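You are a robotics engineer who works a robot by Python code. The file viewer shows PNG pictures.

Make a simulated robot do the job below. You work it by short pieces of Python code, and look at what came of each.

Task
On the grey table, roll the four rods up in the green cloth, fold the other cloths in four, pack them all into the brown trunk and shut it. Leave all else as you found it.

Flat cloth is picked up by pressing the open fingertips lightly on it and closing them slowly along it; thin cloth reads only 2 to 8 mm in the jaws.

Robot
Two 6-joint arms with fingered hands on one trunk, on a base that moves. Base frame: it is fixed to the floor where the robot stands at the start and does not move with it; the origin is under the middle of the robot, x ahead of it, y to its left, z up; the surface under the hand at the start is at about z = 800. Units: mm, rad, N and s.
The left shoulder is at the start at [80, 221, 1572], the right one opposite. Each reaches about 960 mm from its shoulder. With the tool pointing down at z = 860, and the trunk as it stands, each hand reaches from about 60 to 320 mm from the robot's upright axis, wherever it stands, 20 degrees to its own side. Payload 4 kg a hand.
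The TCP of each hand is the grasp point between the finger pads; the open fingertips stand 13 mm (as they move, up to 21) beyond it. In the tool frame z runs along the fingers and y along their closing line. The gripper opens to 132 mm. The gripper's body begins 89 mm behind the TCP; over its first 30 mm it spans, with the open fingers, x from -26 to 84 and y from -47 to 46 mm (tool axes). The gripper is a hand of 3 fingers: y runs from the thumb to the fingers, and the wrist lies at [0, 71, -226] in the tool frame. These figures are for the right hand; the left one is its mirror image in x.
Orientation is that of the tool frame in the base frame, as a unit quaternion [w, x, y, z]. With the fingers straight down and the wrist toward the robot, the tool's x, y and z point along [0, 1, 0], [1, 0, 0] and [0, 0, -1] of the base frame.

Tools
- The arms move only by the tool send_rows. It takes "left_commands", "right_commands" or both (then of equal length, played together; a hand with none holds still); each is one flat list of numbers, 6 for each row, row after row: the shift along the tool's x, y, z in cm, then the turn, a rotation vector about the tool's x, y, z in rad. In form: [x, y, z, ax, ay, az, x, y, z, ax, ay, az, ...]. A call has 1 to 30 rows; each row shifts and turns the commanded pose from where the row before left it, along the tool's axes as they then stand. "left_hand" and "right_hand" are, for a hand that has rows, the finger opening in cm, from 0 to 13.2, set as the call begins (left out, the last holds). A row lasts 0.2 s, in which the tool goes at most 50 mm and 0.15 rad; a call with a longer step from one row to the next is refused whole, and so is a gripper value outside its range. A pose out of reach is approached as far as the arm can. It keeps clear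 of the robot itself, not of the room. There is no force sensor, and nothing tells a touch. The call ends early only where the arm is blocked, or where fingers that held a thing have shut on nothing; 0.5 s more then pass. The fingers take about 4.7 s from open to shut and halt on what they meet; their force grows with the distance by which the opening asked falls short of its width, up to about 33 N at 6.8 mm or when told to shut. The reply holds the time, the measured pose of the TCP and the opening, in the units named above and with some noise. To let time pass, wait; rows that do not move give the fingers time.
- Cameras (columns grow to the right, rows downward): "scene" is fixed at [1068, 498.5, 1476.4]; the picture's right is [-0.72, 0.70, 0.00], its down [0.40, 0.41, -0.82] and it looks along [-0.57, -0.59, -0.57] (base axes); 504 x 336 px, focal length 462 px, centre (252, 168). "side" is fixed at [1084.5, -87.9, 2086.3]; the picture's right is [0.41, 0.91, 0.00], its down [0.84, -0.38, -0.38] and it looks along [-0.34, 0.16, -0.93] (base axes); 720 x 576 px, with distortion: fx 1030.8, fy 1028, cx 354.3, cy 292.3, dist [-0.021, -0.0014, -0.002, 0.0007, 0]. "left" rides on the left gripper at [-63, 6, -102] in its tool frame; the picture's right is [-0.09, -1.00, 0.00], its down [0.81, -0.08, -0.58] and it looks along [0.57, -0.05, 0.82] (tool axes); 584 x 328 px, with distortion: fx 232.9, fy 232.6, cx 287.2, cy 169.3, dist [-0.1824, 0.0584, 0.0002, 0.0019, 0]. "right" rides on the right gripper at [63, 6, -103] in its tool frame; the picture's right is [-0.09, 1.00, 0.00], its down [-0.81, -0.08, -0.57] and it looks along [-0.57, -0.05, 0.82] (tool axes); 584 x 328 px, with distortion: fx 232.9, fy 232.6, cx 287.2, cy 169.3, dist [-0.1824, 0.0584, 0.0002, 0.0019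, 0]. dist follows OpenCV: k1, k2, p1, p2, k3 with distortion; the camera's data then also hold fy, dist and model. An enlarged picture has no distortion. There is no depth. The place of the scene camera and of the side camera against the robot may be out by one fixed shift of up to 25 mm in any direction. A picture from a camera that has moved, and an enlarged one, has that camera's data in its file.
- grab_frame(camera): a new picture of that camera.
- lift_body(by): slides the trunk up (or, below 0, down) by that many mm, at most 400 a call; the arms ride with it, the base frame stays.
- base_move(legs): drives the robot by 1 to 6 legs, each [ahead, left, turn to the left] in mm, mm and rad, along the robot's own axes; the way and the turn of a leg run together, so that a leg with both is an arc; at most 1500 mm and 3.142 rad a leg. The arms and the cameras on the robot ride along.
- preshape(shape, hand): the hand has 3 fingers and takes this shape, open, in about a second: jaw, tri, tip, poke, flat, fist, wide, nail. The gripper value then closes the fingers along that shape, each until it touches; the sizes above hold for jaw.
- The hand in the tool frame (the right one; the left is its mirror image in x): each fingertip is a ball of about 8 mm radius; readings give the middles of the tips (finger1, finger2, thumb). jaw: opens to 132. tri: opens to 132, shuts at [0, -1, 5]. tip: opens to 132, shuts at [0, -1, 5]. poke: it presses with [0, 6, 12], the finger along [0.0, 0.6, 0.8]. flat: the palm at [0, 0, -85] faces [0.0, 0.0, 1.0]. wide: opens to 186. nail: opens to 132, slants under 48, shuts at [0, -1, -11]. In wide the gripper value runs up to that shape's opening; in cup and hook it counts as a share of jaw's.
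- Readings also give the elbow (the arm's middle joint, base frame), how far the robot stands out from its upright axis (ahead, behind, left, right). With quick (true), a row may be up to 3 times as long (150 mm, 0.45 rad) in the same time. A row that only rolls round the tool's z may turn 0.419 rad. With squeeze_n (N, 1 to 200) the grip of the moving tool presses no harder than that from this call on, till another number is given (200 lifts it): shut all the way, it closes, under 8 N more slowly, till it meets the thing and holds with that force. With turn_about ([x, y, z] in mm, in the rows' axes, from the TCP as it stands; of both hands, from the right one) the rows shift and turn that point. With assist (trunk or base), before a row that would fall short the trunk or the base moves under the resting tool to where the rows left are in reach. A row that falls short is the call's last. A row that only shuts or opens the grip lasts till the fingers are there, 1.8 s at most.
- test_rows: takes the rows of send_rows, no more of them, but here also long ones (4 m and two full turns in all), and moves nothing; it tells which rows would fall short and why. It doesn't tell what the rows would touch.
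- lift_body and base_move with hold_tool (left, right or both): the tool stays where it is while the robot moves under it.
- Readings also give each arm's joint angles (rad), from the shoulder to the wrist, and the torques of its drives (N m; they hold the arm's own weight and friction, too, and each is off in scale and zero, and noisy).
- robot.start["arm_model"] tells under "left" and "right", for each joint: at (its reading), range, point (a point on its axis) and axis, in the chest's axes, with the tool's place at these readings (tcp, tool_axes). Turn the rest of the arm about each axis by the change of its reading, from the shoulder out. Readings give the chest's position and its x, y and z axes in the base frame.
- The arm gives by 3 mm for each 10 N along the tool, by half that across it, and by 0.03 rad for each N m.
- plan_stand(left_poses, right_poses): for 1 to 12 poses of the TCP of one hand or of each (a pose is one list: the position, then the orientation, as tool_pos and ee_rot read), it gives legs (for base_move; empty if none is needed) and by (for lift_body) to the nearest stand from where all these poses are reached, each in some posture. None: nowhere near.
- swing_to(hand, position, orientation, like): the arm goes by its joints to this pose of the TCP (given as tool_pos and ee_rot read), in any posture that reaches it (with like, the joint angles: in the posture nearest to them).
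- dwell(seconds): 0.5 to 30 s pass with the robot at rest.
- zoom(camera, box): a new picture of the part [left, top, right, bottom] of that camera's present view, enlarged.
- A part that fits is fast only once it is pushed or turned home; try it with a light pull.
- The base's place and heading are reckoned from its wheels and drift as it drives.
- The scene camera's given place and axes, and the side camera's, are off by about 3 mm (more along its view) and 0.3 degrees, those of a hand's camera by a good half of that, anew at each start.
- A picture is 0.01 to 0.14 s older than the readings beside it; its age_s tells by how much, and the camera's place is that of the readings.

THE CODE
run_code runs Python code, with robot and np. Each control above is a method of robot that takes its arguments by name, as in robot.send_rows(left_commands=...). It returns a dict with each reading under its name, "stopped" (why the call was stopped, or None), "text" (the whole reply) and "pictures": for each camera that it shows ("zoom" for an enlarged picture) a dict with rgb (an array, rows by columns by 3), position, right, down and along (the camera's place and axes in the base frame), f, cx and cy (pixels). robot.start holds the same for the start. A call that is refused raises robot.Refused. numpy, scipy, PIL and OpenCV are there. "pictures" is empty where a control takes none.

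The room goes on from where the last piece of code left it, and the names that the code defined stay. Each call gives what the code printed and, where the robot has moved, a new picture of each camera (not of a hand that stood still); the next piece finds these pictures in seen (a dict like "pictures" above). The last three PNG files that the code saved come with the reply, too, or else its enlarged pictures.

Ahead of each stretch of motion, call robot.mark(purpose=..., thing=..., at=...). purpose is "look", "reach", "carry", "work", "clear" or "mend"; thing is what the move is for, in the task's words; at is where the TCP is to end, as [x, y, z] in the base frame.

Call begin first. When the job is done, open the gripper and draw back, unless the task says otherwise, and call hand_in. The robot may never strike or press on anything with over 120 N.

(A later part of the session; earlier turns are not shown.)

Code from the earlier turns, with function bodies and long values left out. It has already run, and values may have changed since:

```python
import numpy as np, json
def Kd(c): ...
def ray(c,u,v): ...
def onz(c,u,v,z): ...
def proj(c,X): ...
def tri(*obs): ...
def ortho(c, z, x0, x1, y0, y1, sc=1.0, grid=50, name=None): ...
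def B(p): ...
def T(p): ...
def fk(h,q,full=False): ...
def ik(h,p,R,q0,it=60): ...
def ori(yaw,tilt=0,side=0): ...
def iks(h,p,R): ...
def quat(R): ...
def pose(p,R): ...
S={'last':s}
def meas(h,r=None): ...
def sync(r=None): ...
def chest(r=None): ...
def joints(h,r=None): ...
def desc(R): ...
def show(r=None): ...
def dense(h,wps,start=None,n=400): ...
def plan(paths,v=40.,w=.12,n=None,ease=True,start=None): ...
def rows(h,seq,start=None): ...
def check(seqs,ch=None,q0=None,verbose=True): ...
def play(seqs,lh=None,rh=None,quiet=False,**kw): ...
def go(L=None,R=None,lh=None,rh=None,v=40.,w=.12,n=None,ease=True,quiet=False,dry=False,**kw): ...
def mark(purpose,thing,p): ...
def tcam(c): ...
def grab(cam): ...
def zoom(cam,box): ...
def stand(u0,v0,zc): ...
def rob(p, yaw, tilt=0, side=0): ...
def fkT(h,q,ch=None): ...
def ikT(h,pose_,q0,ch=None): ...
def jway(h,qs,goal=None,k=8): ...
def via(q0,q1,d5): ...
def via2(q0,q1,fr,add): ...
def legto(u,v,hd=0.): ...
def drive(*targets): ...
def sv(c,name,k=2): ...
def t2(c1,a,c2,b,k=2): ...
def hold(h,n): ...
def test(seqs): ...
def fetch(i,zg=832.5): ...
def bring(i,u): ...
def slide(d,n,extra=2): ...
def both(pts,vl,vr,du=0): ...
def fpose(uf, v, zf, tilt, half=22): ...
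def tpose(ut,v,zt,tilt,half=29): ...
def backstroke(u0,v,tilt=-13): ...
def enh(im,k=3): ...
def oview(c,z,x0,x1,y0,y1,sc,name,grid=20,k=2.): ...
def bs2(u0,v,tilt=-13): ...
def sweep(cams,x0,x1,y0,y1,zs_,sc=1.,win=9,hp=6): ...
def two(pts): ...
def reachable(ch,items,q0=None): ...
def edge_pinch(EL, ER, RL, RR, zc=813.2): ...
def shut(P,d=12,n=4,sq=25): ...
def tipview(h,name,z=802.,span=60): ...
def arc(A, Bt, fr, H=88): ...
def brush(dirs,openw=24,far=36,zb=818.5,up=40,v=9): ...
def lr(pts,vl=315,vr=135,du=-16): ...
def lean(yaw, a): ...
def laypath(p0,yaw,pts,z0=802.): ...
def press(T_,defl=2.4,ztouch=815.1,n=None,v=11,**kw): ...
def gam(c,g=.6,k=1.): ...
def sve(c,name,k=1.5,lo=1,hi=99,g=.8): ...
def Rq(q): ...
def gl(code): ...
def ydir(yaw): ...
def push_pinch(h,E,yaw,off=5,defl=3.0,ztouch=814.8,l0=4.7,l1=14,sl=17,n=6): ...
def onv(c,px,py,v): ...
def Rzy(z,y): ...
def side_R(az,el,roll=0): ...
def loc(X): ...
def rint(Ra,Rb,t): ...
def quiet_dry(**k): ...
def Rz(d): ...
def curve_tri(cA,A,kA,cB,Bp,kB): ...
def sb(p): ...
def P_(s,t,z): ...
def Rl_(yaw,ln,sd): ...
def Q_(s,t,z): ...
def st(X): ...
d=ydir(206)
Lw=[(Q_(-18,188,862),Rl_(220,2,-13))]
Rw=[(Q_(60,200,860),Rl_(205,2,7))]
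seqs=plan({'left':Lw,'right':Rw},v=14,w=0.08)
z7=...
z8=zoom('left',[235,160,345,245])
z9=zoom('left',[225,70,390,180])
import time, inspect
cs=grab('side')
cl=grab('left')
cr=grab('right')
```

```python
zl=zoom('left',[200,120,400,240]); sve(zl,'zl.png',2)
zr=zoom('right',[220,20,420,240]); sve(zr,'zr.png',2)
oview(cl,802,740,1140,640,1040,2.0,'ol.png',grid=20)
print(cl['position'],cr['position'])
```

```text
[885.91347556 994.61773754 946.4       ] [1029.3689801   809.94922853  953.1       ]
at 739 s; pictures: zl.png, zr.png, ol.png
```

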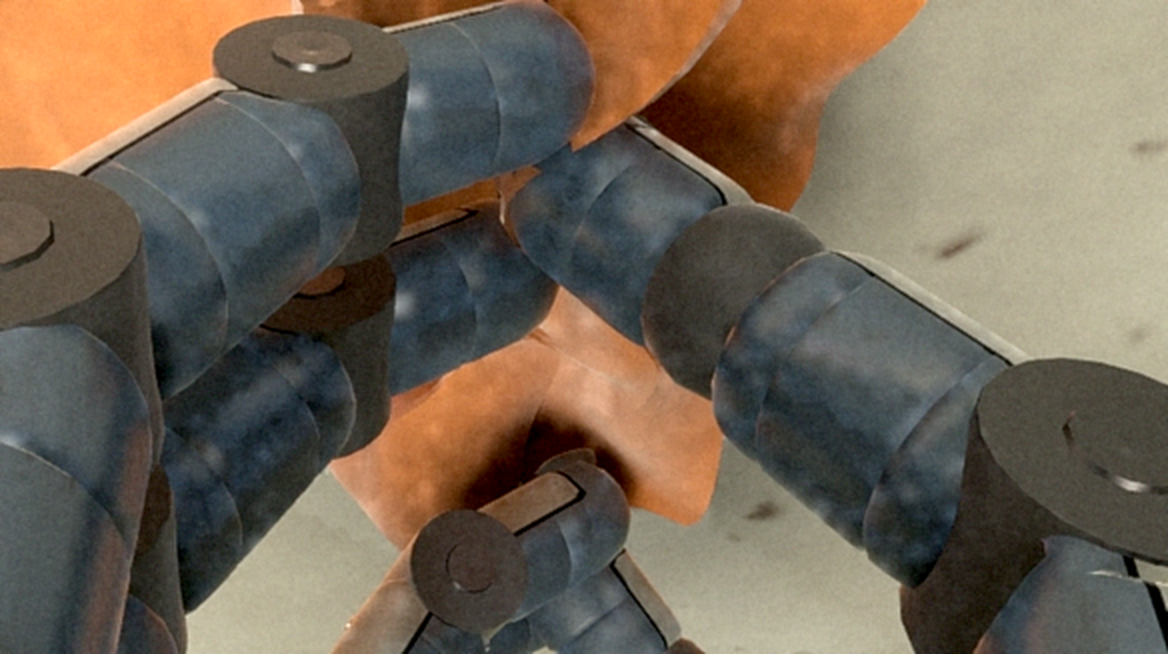

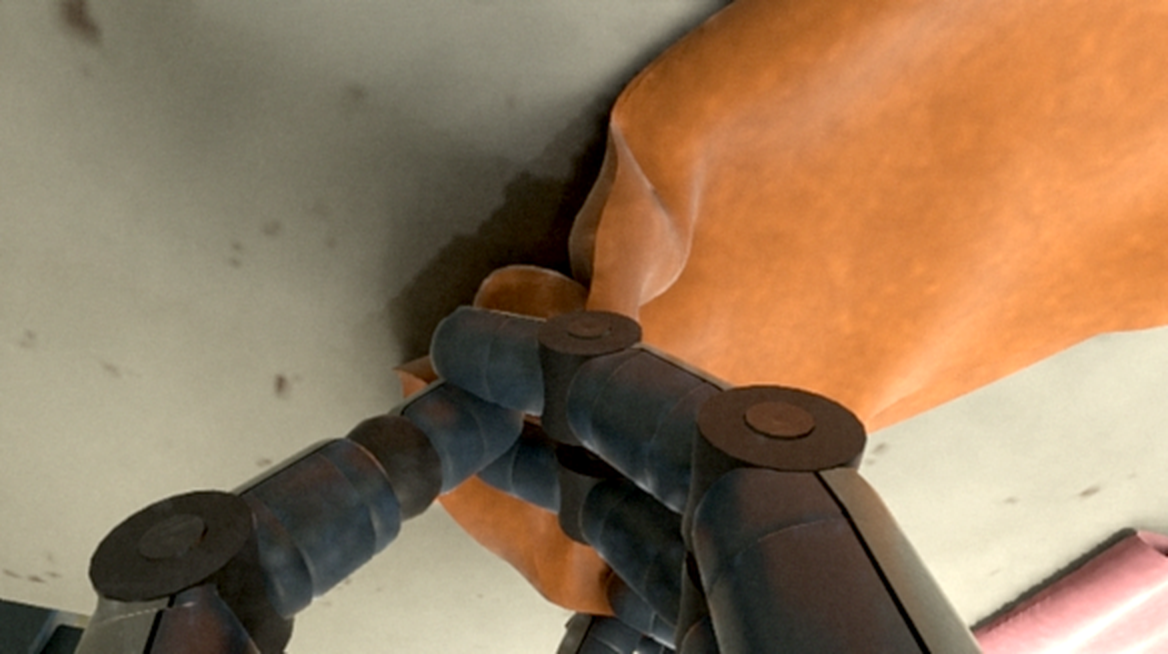

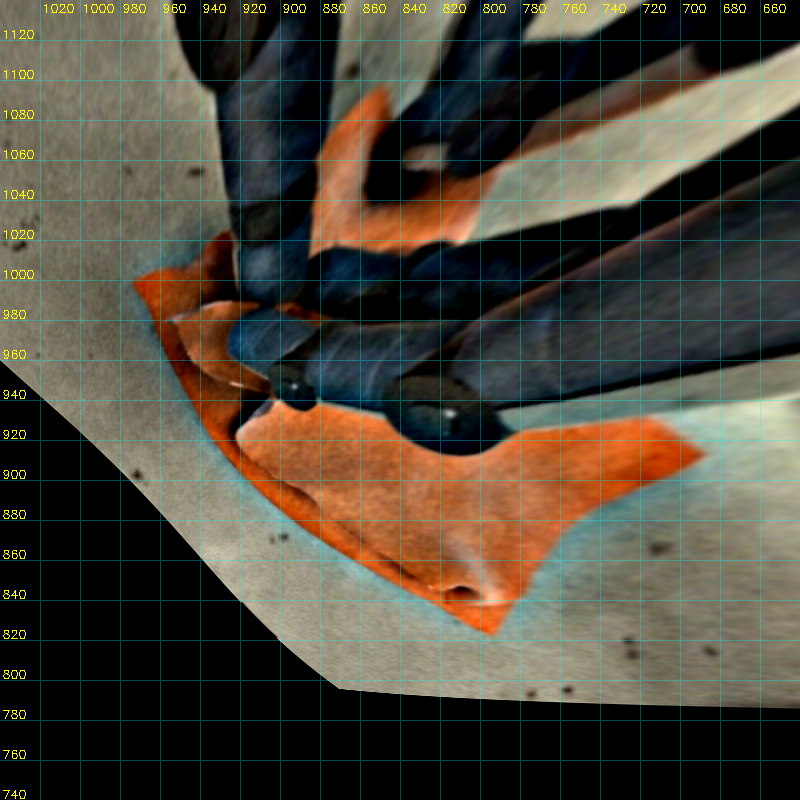

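```python
names=list(globals().keys())
print(names[-90:])
for n in names[-90:]:
    v_=globals()[n]
    if isinstance(v_,np.ndarray) and v_.size<=3: print(n,np.round(v_,1), np.round(st(v_),1) if v_.size>=2 else '')
for z in (845,850,855,860):
    X=onz(cl,675/2,213/2,z); print('Btip',z,np.round(X),np.round(st(X)))
for px in [(742,219),(600,170),(450,145),(300,172),(126,240),(168,283),(225,330),(258,418),(300,417),(192,228),(300,198),(480,167)]:
    X=onz(cl,px[0]/2,px[1]/2,802); print(px,np.round(X),np.round(st(X)))
for px in [(668,95),(700,62),(800,3),(1168,178),(1030,255),(850,322)]:
    X=onz(cr,px[0]/2,px[1]/2,806); print('R',px,np.round(X),np.round(st(X)))
```

```text
['e', 'Ro2', 'Rc', 'pc', 'Re', 't', 'Rs', 'zl2', 'nm', 'x_', 'y_', 'Rk', 'seq', 'Rl', 'c1', 'R_', 'onv', 'z4', 'Lh', 'Rh', 'Rd', 'res', 'Rzy', 'az', 'el', 'zz', 'yy', 'tgt', 'side_R', 'Rg', 'z5', 'z6', 'z7', 'K', 'X', 'loc', 'H7', 'Hd', 'q', 'p0', 'z8', 'Rot_', 'Sl_', 'rint', 'pl', 'Rl0', 'Rr0', 'Rl1', 'Rr1', 'm0', 'm1', 'd0', 'd1', 'ang', 'm', 'LL', 'vl', 'vr', 'path', 'z0', 'io', 'contextlib', 'quiet_dry', 'v_', 'Rz', 'curve_tri', 'seqs', 'ok', 'th', 'tc', 'F', 'sb', 'P_', 'Rl_', 'prof', 'a2', 'pL', 'pR', 'RL0', 'RR0', 'D', 'A0', 'Q_', 'st', 'RLp', 'RRp', 'RLh', 'p1', 'o', 'z9']
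pc [876.5 768.7   0. ] [63.5 27. ]
zz [ 0.6 -0.5 -0.6] [   89.7 -1138.4]
tgt [ 715.5  890.  1023. ] [-132.9  -18.4]
X [1007.9  943.   802. ] [ 14.5 239.7]
p0 [ 687.6  910.2 1033.5] [-166.3  -26.7]
pl [961.2 968.4 820.4] [-35.  220.2]
m0 [ 695.5  863.9 1120.4] [-125.7  -50.5]
m1 [ 690.  885. 1085.] [-145.5  -41.1]
d0 [ 0.2  0.2 -1. ] [   88.9 -1138.3]
d1 [0. 1. 0.] [   88.2 -1137.9]
m [ 690.  885. 1085.] [-145.5  -41.1]
th [ 895.4 1009.9] [-109.1  196.5]
tc [ 873.8 1004.1] [-118.6  176.3]
F [685. 893.] [-154.8  -39.8]
a2 [1.  0.3 0. ] [   89.4 -1137.6]
pL [ 676. 1001.  825.] [-243.3   22.7]
pR [697. 908. 823.] [-158.6  -21. ]
D [ 0.6 -0.8] [   90.  -1138.6]
A0 [815. 800.] [0. 0.]
Btip 845 [951. 968. 845.] [-41. 212.]
Btip 850 [948. 969. 850.] [-44. 211.]
Btip 855 [945. 970. 855.] [-47. 209.]
Btip 860 [942. 972. 860.] [-50. 208.]
(742, 219) [999. 973. 802.] [-14. 252.]
(600, 170) [947. 948. 802.] [-29. 197.]
(450, 145) [905. 921. 802.] [-34. 147.]
(300, 172) [870. 877. 802.] [-23.  92.]
(126, 240) [824. 795. 802.] [10.  3.]
(168, 283) [842. 779. 802.] [33.  8.]
(225, 330) [873. 765. 802.] [64. 22.]
(258, 418) [912. 688. 802.] [148.   2.]
(300, 417) [932. 712. 802.] [142.  33.]
(192, 228) [844. 822. 802.] [ 2. 36.]
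(300, 198) [875. 866. 802.] [-12.  88.]
(480, 167) [918. 921. 802.] [-27. 156.]
R (668, 95) [995. 834. 806.] [ 90. 160.]
R (700, 62) [991. 821. 806.] [ 96. 148.]
R (800, 3) [972. 797. 806.] [104. 118.]
R (1168, 178) [824. 794. 806.] [10.  3.]
R (1030, 255) [833. 828. 806.] [-10.  32.]
R (850, 322) [881. 885. 806.] [-22. 105.]
at 739 s; pictures: none, as the robot has not moved
```

```python
RL=Rl_(222,2,-10); RR=Rl_(204,2,5)
mark('mend','orange cloth',Q_(12,216,826))
seqs=plan({'left':[(Q_(0,207,848),RL),(Q_(12,216,826),RL)],'right':[(Q_(88,224,846),RR),(Q_(108,236,826),RR)]},v=16,w=0.1)
check(seqs)
if test(seqs):
    play(seqs)
cl=grab('left'); cr=grab('right')
sv(cl,'left.png',2); sv(cr,'right.png',2)
oview(cl,802,740,1140,640,1040,2.0,'ol.png',grid=20)
```

```text
left 7 rows; ik err 0.0 margins [1.8  1.15 0.52 2.44 0.65 0.63] max dq 0.04 end [-0.07  0.08  1.84 -0.42 -1.3  -2.29]
right 7 rows; ik err 0.0 margins [1.23 1.53 0.99 2.79 0.91 0.07] max dq 0.06 end [-0.58  0.64  1.03 -0.05 -0.93 -2.93]
every row is in reach
t 740.9 stopped None
  left [988.2 930.1 825. ] yaw -138 tilt 8 side -6 err [-0.   0.4 -1. ] open 0.0 tips [[-12.1, 3.1, 4.5], [12.0, 4.5, 4.4], [-0.2, -6.0, 3.2]] q [-0.07  0.07  1.86 -0.42 -1.3  -2.3 ]
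  right [1065.9  868.2  825.7] yaw -156 tilt -0 side 6 err [ 0.7 -0.7 -0.3] open 0.0 tips [[12.2, -0.5, 1.8], [-11.8, -0.6, 1.8], [-0.2, 1.5, 0.4]] q [-0.58  0.62  1.06 -0.05 -0.94 -2.94]
at 741 s; pictures: scene, right, left, side, left.png, right.png, ol.png
```

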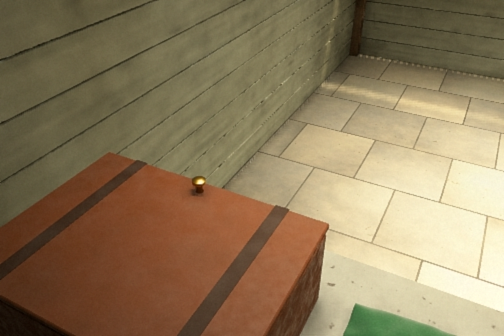

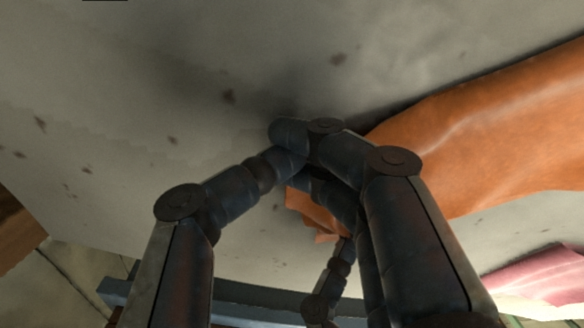

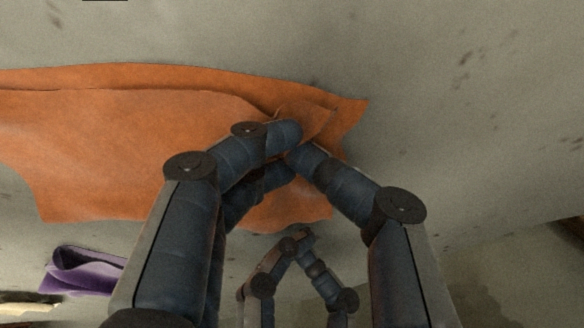

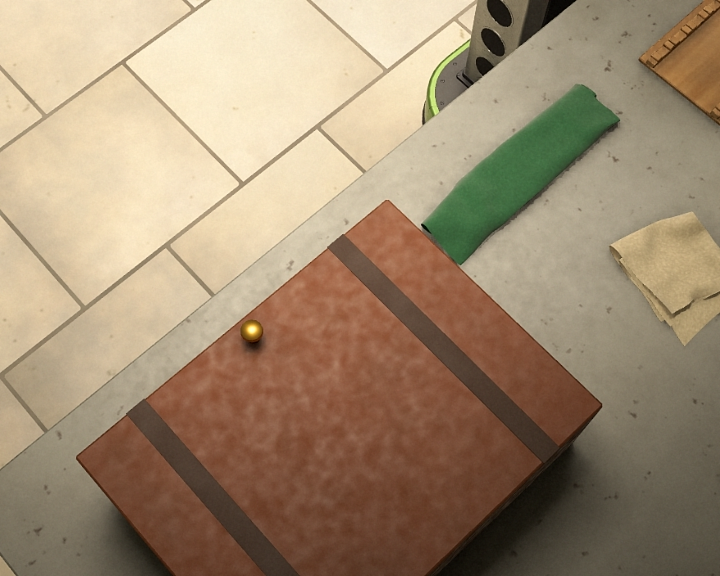

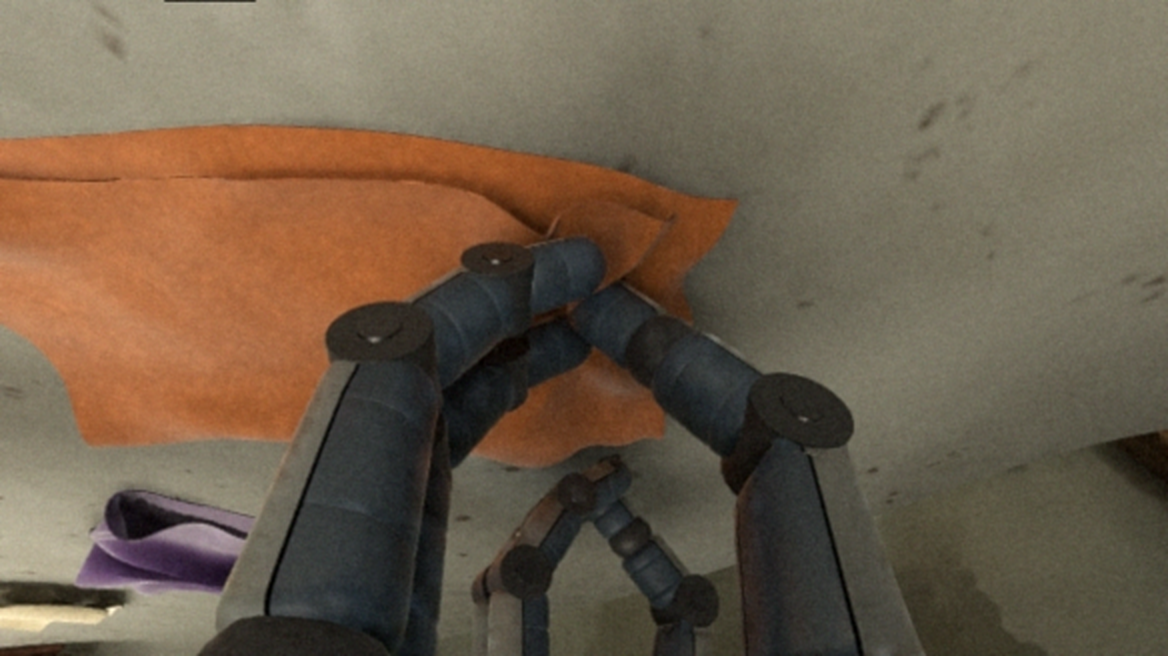

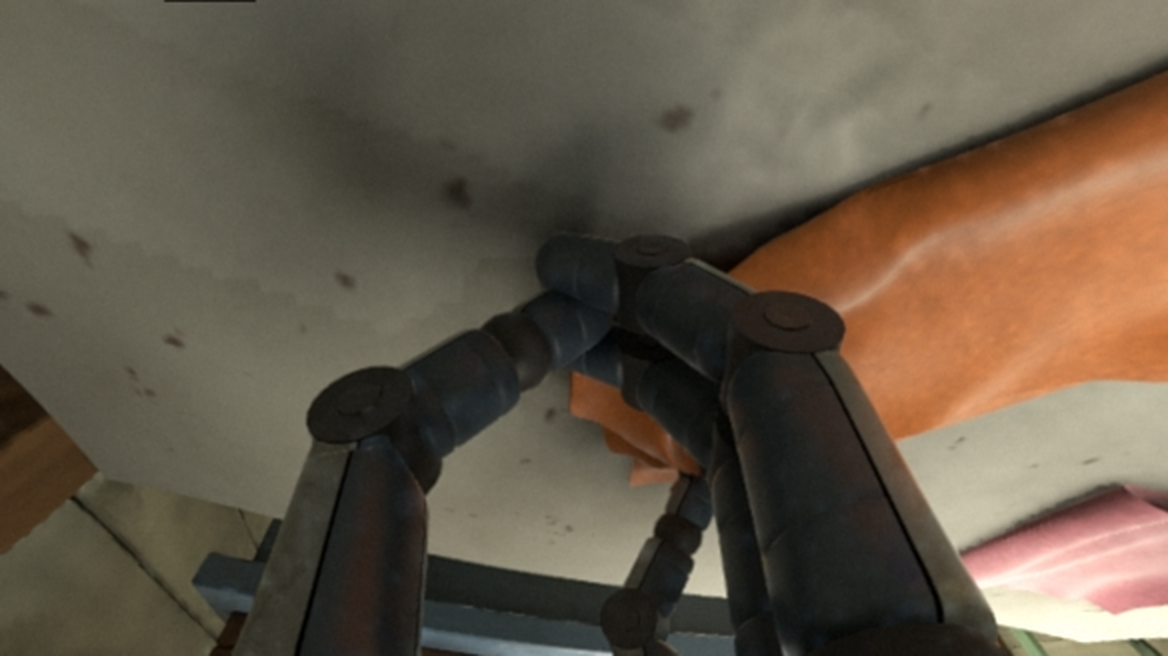

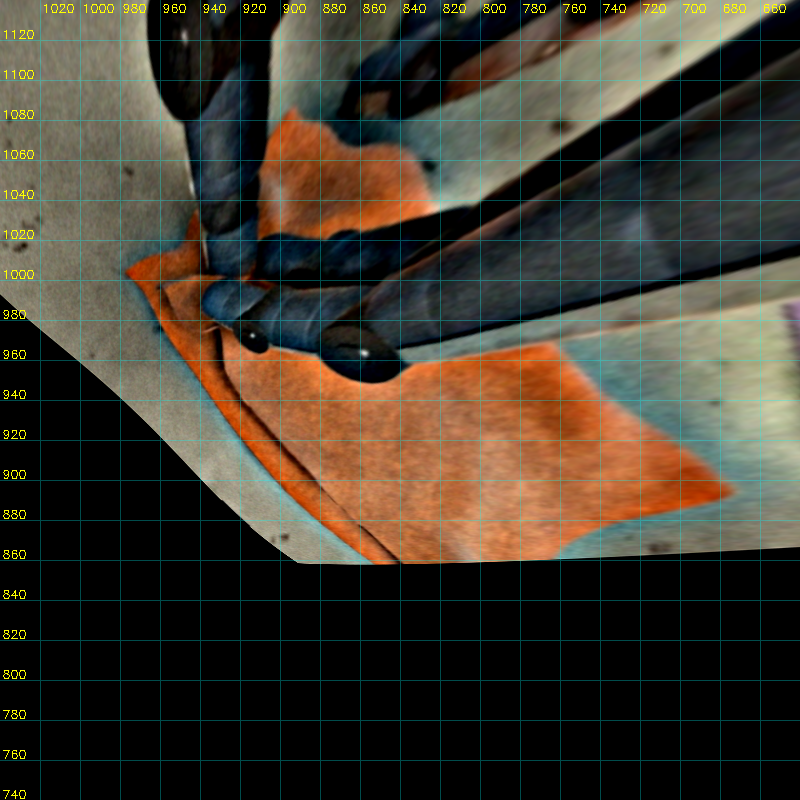

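```python
RL=Rl_(222,2,-10); RR=Rl_(204,2,5)
mark('clear','orange cloth',Q_(-5,150,900))
go(L=[(Q_(7,219,819),RL)],R=[(Q_(108,228,850),RR)],n=3,quiet=True)
seqs=plan({'left':[(Q_(4,228,819),RL)],'right':[(Q_(108,205,880),RR)]},n=5,ease=False)
play(seqs,lh=28,rh=56,quiet=True)
RL2=Rl_(224,2,-10)
seqs=plan({'left':[(Q_(3,230,842),RL),(Q_(-4,195,890),RL2),(Q_(-14,135,905),RL2)],'right':[(Q_(106,190,890),RR),(Q_(104,165,900),RR),(Q_(100,135,905),RR)]},v=26,w=0.1)
check(seqs)
if test(seqs): play(seqs)
cl=grab('left'); cr=grab('right')
sv(cl,'left.png',2); sv(cr,'right.png',2)
oview(cl,802,740,1140,640,1040,2.0,'ol.png',grid=20)
```

```text
left 8 rows; ik err 0.0 margins [1.68 1.13 0.36 2.37 0.41 0.65] max dq 0.08 end [-0.19 -0.02  2.21 -0.49 -1.59 -2.28]
right 8 rows; ik err 0.0 margins [1.29 1.54 0.89 2.82 0.69 0.04] max dq 0.06 end [-0.57  0.39  1.67 -0.04 -1.32 -2.96]
every row is in reach
t 746.0 stopped None
  left [910.  897.2 903.7] yaw -136 tilt 9 side -6 err [ 0.6 -0.3 -1.3] open 28.0 tips [[-12.0, 21.7, 5.3], [12.5, 21.4, 4.9], [0.5, -23.3, 3.8]] q [-0.2  -0.04  2.22 -0.5  -1.59 -2.28]
  right [982.6 809.6 904.2] yaw -156 tilt -0 side 6 err [-0.1 -0.6 -0.8] open 56.0 tips [[12.0, 36.3, 5.7], [-12.4, 36.6, 4.6], [-0.2, -36.8, 3.8]] q [-0.57  0.38  1.69 -0.04 -1.33 -2.96]
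at 746 s; pictures: scene, right, left, side, left.png, right.png, ol.png
```

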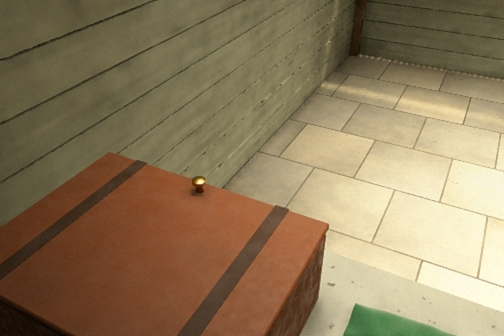

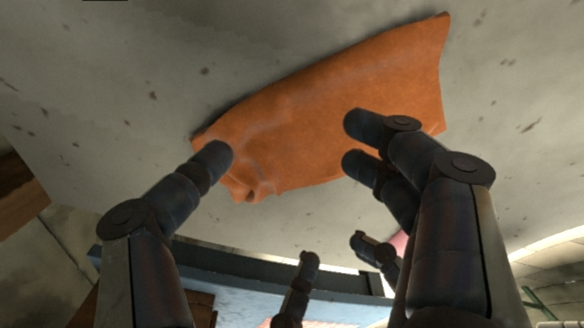

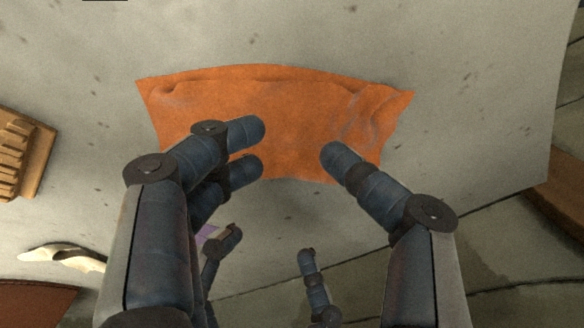

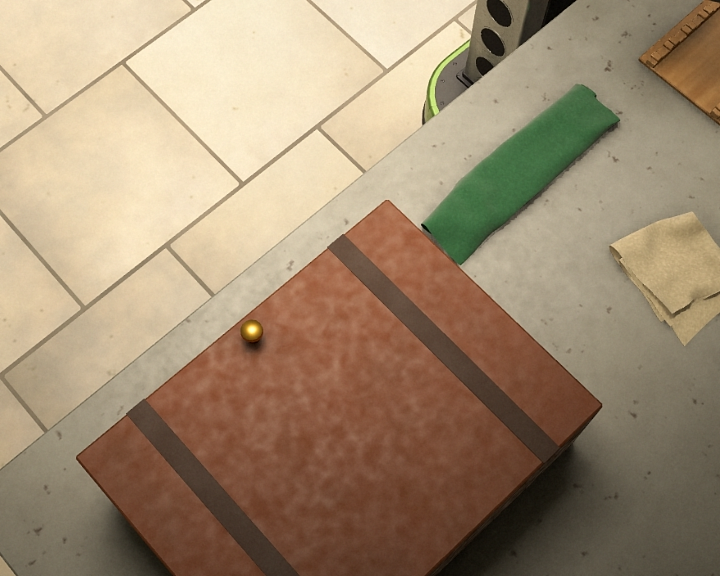

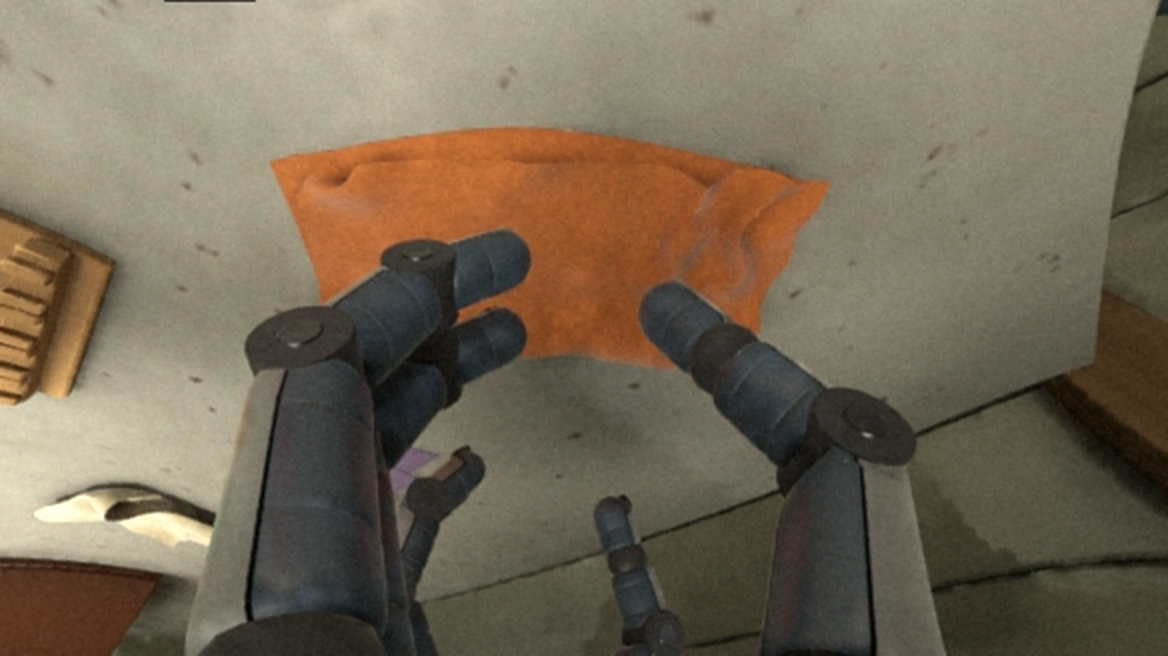

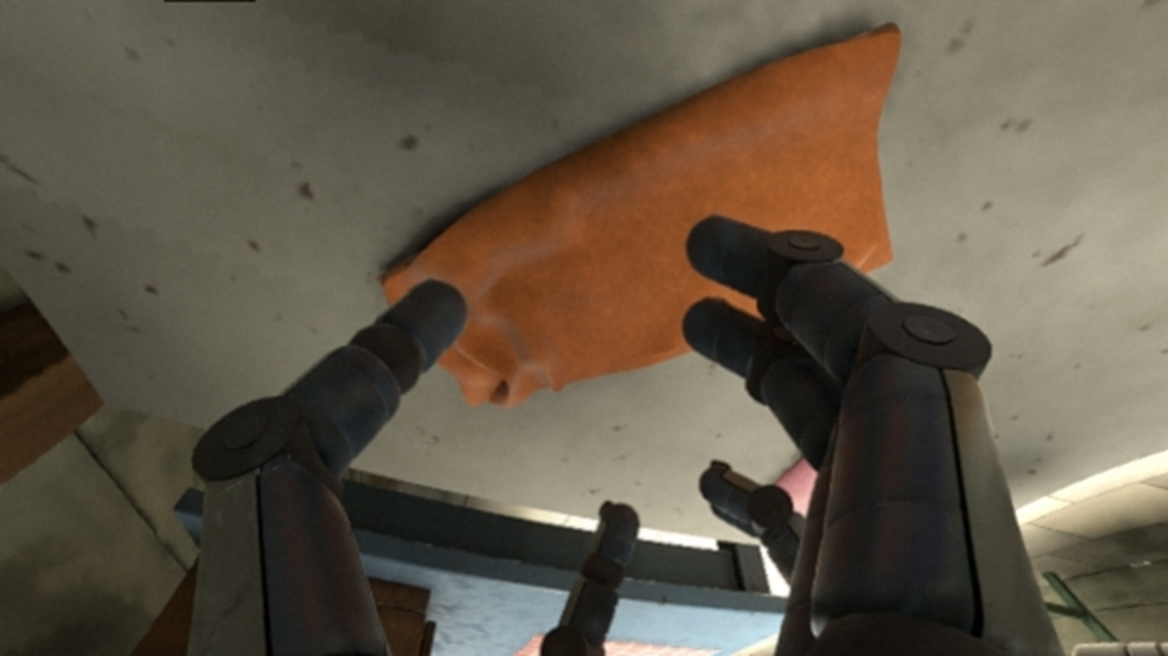

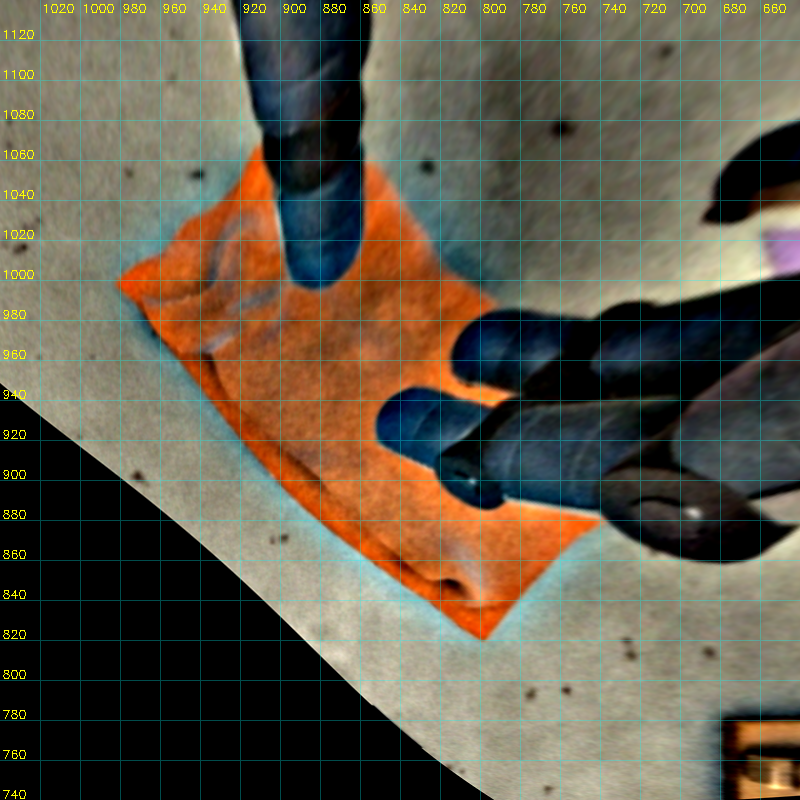

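```python
print(legto(428,535)); print(chest())
mark('reach','orange cloth',Q_(-12,130,816))
r=robot.base_move(legs=[legto(428,535)],hold_tool='both'); sync(r); show(); print(chest()); print(r['stopped'])
cl=grab('left'); cr=grab('right')
oview(cl,802,740,1140,640,1040,2.0,'ol.png',grid=20)
oview(cr,802,740,1140,640,1040,2.0,'or.png',grid=20)
```

```text
[6.910851097749131, -174.85370618825837, 0.002159265358979312]
(array([ 426.75565092,  713.12823139, 1332.8       ]), array([[ 9.99979102e-01,  8.52248427e-04,  2.17782777e-03],
       [-8.52248427e-04,  9.99979102e-01,  5.54135530e-04],
       [-2.20000000e-03, -6.00000000e-04,  1.00000000e+00]]))
t 750.3 stopped None
  left [908.5 895.5 903.3] yaw -136 tilt 9 side -6 err [0. 0. 0.] open 28.0 tips [[-12.0, 21.7, 5.3], [12.5, 21.4, 4.9], [0.5, -23.3, 3.8]] q [ 0.34 -0.02  2.21 -0.16 -1.44 -2.69]
  right [981.6 808.1 903.7] yaw -156 tilt -0 side 5 err [0. 0. 0.] open 56.0 tips [[12.0, 36.3, 5.7], [-12.4, 36.6, 4.6], [-0.2, -36.8, 3.8]] q [-0.83  0.67  1.2  -0.23 -1.17 -2.68]
(array([ 432.92874403,  537.31576619, 1332.8       ]), array([[ 0.9999908 , -0.00177261,  0.00226333],
       [ 0.00177261,  0.9999908 ,  0.00178811],
       [-0.0022    , -0.0018    ,  1.        ]]))
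None
at 750 s; pictures: scene, side, ol.png, or.png
```

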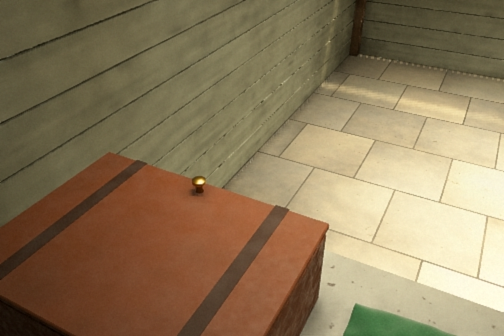

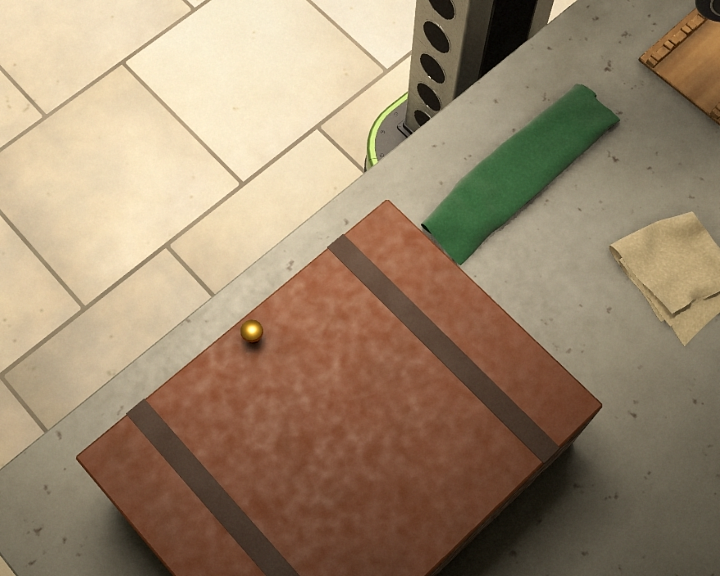

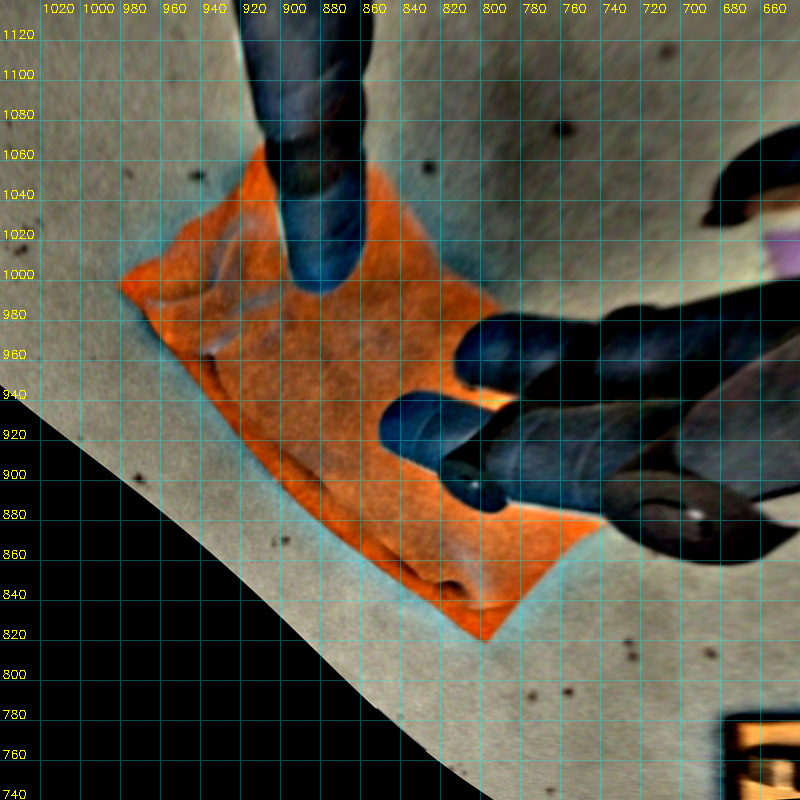

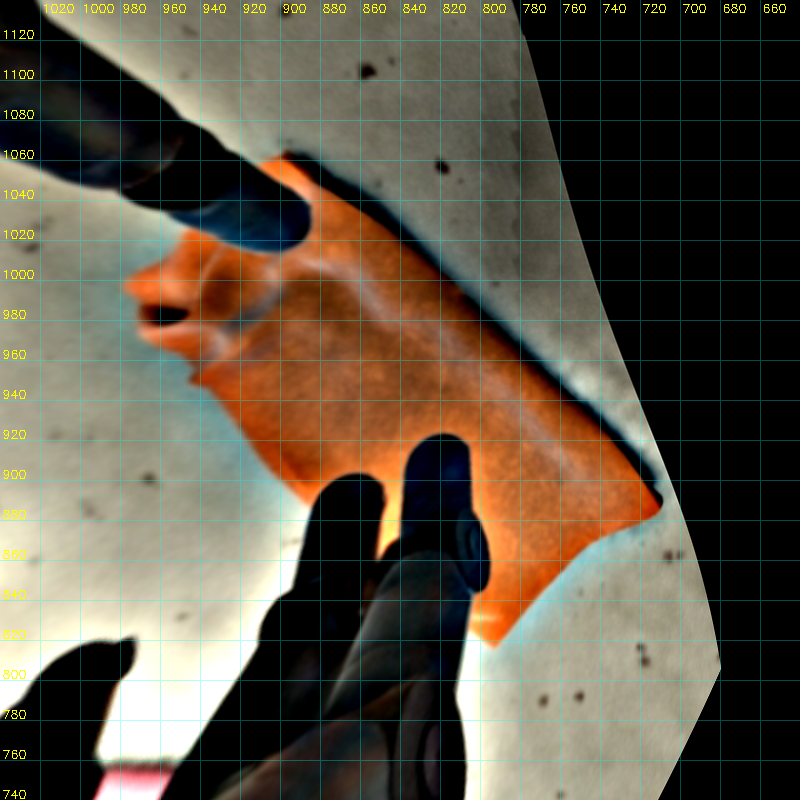

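```python
pLp=np.array([911.3,885.3]); pRp=np.array([968.,815.])
for sl,sr in [(-4,3),(-6,4),(-7,6),(-9,6),(-10,7)]:
    RL=Rl_(226,0,sl); RR=Rl_(221,0,sr)
    dl=-ydir(226); dr=-ydir(221)
    PL=np.r_[pLp,814]; PR=np.r_[pRp,814]
    seqs=plan({'left':[(PL+[0,0,30],RL),(PL,RL),(PL+28*dl,RL),(PL+28*dl+[0,0,140],RL)],'right':[(PR+[0,0,30],RR),(PR,RR),(PR+28*dr,RR),(PR+28*dr+[0,0,140],RR)]},v=35)
    print(sl,sr); check(seqs); print(test(seqs))
print(dl,dr)
```

```text
-4 3
left 11 rows; ik err 0.0 margins [1.55 1.12 0.39 2.56 0.33 0.28] max dq 0.11 end [ 0.29  0.18  2.15 -0.28 -1.67 -2.72]
right 11 rows; ik err 4.5 margins [1.04 1.35 0.67 2.66 0.81 0.  ] max dq 0.18 end [-0.81  0.82  1.08 -0.02 -1.2  -3.  ]
every row is in reach
True
-6 4
left 11 rows; ik err 0.0 margins [1.54 1.11 0.39 2.59 0.35 0.29] max dq 0.12 end [ 0.3   0.17  2.16 -0.24 -1.66 -2.71]
right 11 rows; ik err 4.6 margins [1.05 1.35 0.67 2.67 0.81 0.  ] max dq 0.18 end [-0.81  0.82  1.09 -0.   -1.2  -3.  ]
every row is in reach
True
-7 6
left 11 rows; ik err 0.0 margins [1.54 1.11 0.39 2.61 0.35 0.29] max dq 0.12 end [ 0.31  0.17  2.17 -0.22 -1.65 -2.71]
right 11 rows; ik err 8.3 margins [1.05 1.35 0.67 2.67 0.81 0.  ] max dq 0.18 end [-0.79  0.81  1.09  0.03 -1.2  -3.  ]
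every row is in reach
True
-9 6
left 11 rows; ik err 0.0 margins [1.53 1.09 0.38 2.65 0.37 0.31] max dq 0.12 end [ 0.33  0.16  2.17 -0.19 -1.64 -2.7 ]
right 11 rows; ik err 8.3 margins [1.05 1.35 0.67 2.67 0.81 0.  ] max dq 0.18 end [-0.79  0.81  1.09  0.03 -1.2  -3.  ]
every row is in reach
True
-10 7
left 11 rows; ik err 0.0 margins [1.53 1.09 0.38 2.66 0.38 0.31] max dq 0.12 end [ 0.34  0.15  2.18 -0.17 -1.63 -2.69]
right 11 rows; ik err 10.5 margins [1.05 1.35 0.68 2.67 0.81 0.  ] max dq 0.18 end [-0.79  0.81  1.09  0.05 -1.2  -3.  ]
every row is in reach
True
[ 0.69465837  0.7193398  -0.        ] [ 0.75470958  0.65605903 -0.        ]
at 750 s; pictures: scene, side
```

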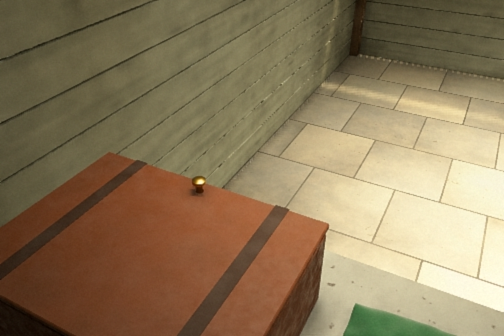

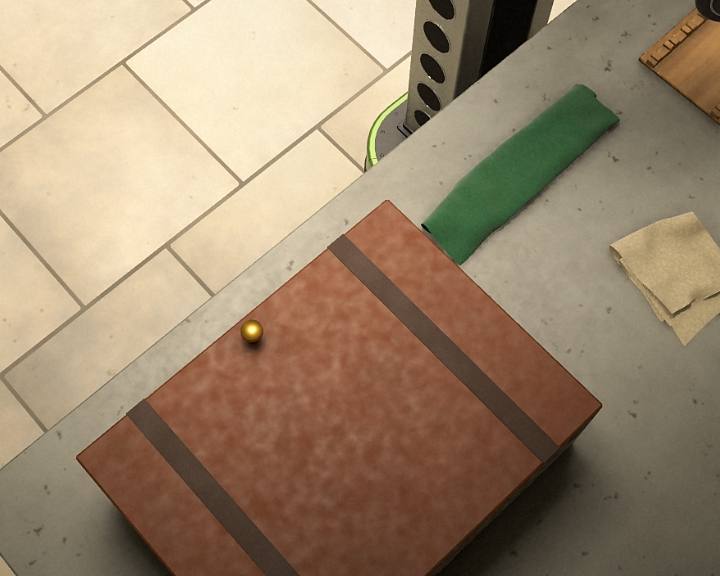

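```python
RL=Rl_(226,0,-4); RR=Rl_(219,0,2)
mark('reach','orange cloth',np.r_[pLp,815])
seqs=plan({'left':[(np.r_[pLp,828],RL)],'right':[(np.r_[pRp,828],RR)]},v=22,w=0.08)
check(seqs)
if test(seqs): play(seqs,lh=56,rh=56)
cl=grab('left'); cr=grab('right')
sv(cl,'left.png',2); sv(cr,'right.png',2)
def tipsT(h):
    p,R=meas(h); tp=np.array(S['last'][h+'_tips']) if (h+'_tips') in S['last'] else None
    return p,R,tp
print([k for k in S['last'].keys()])
```

```text
left 6 rows; ik err 0.0 margins [1.54 1.12 0.39 2.55 0.57 0.32] max dq 0.05 end [ 0.25 -0.04  2.   -0.31 -1.33 -2.59]
right 6 rows; ik err 0.0 margins [1.04 1.49 0.94 2.65 0.87 0.05] max dq 0.07 end [-0.83  0.67  0.98 -0.08 -0.96 -2.96]
every row is in reach
t 752.0 stopped None
  left [911.4 885.1 828.5] yaw -134 tilt 3 side -3 err [ 0.1 -0.2  0.5] open 55.0 tips [[-12.6, 35.8, 4.6], [12.3, 36.1, 4.6], [-0.4, -37.4, 3.8]] q [ 0.25 -0.04  2.02 -0.3  -1.33 -2.59]
  right [967.6 814.7 828.6] yaw -141 tilt -1 side 2 err [-0.4 -0.3  0.6] open 56.0 tips [[12.0, 36.3, 5.7], [-12.4, 36.6, 4.6], [-0.2, -36.8, 3.8]] q [-0.83  0.66  1.01 -0.09 -0.97 -2.95]
['stopped', 'text', 'time_s', 'left_tool_pos', 'left_ee_rot', 'left_opening', 'left_shape', 'left_fingertips', 'left_joint angles', 'left_joint torques', 'left_elbow', 'right_tool_pos', 'right_ee_rot', 'right_opening', 'right_shape', 'right_fingertips', 'right_joint angles', 'right_joint torques', 'right_elbow', "left joints allow a turn about the tool's z of", "right joints allow a turn about the tool's z of", 'trunk travel left (down, up)', 'robot x, y, heading', 'stands out', 'chest position', 'chest axes', 'pictures']
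at 752 s; pictures: scene, right, left, side, left.png, right.png
```

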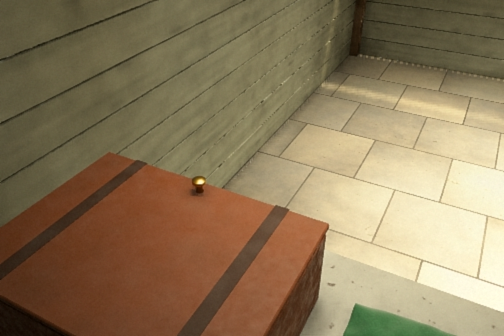

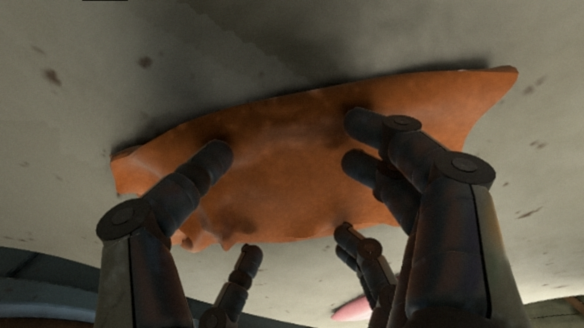

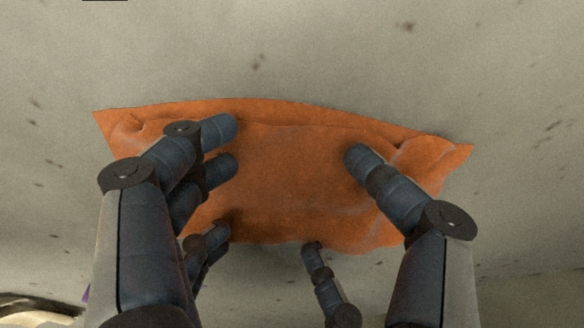

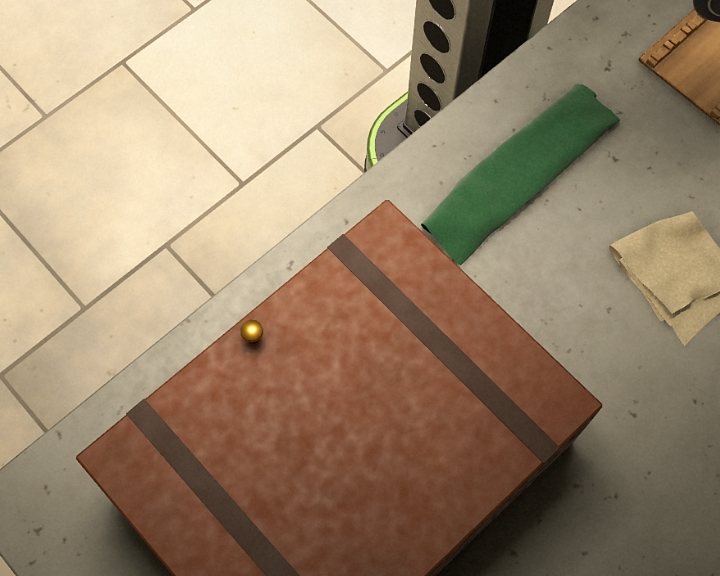

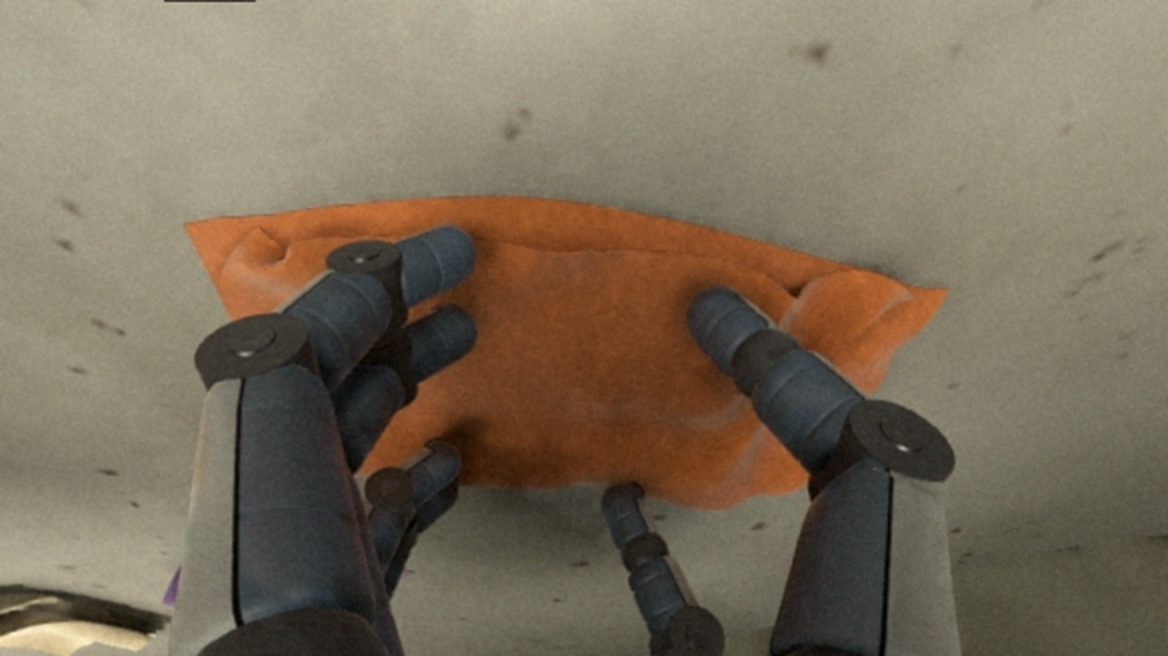

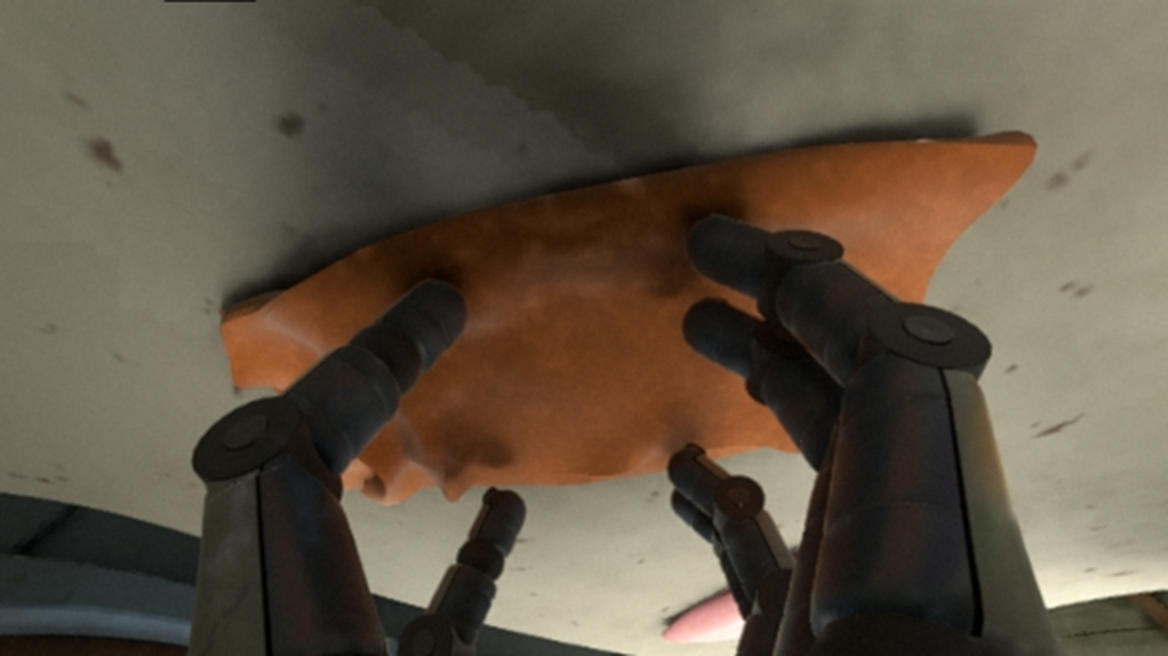

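```python
from PIL import Image, ImageDraw
def tipsT(h):
    p,R=meas(h); tp=np.array(S['last'][h+'_fingertips']).reshape(-1,3)
    return np.array([p+R@t_ for t_ in tp])
def marks(c,pts,name,k=2):
    im=Image.fromarray(np.asarray(c['rgb']).astype(np.uint8)); im=im.resize((int(im.width*k),int(im.height*k)),Image.LANCZOS); d_=ImageDraw.Draw(im)
    for X in pts:
        q_=np.ravel(proj(c,np.array(X,float)))[:2]*k; d_.ellipse([q_[0]-4,q_[1]-4,q_[0]+4,q_[1]+4],outline=(0,255,255),width=2)
    im.save(name)
tl=tipsT('left'); tr_=tipsT('right'); print(np.round(tl,1),np.round(tr_,1))
marks(cl,[[x[0],x[1],802] for x in tl],'left.png'); marks(cr,[[x[0],x[1],803] for x in tr_],'right.png')
```

```text
[[877.7 867.8 823. ]
 [895.4 850.4 824.8]
 [937.3 912.1 824.7]] [[946.8 782.6 822.5]
 [931.3 801.4 824.4]
 [996.  838.1 824.8]]
at 752 s; pictures: left.png, right.png
```

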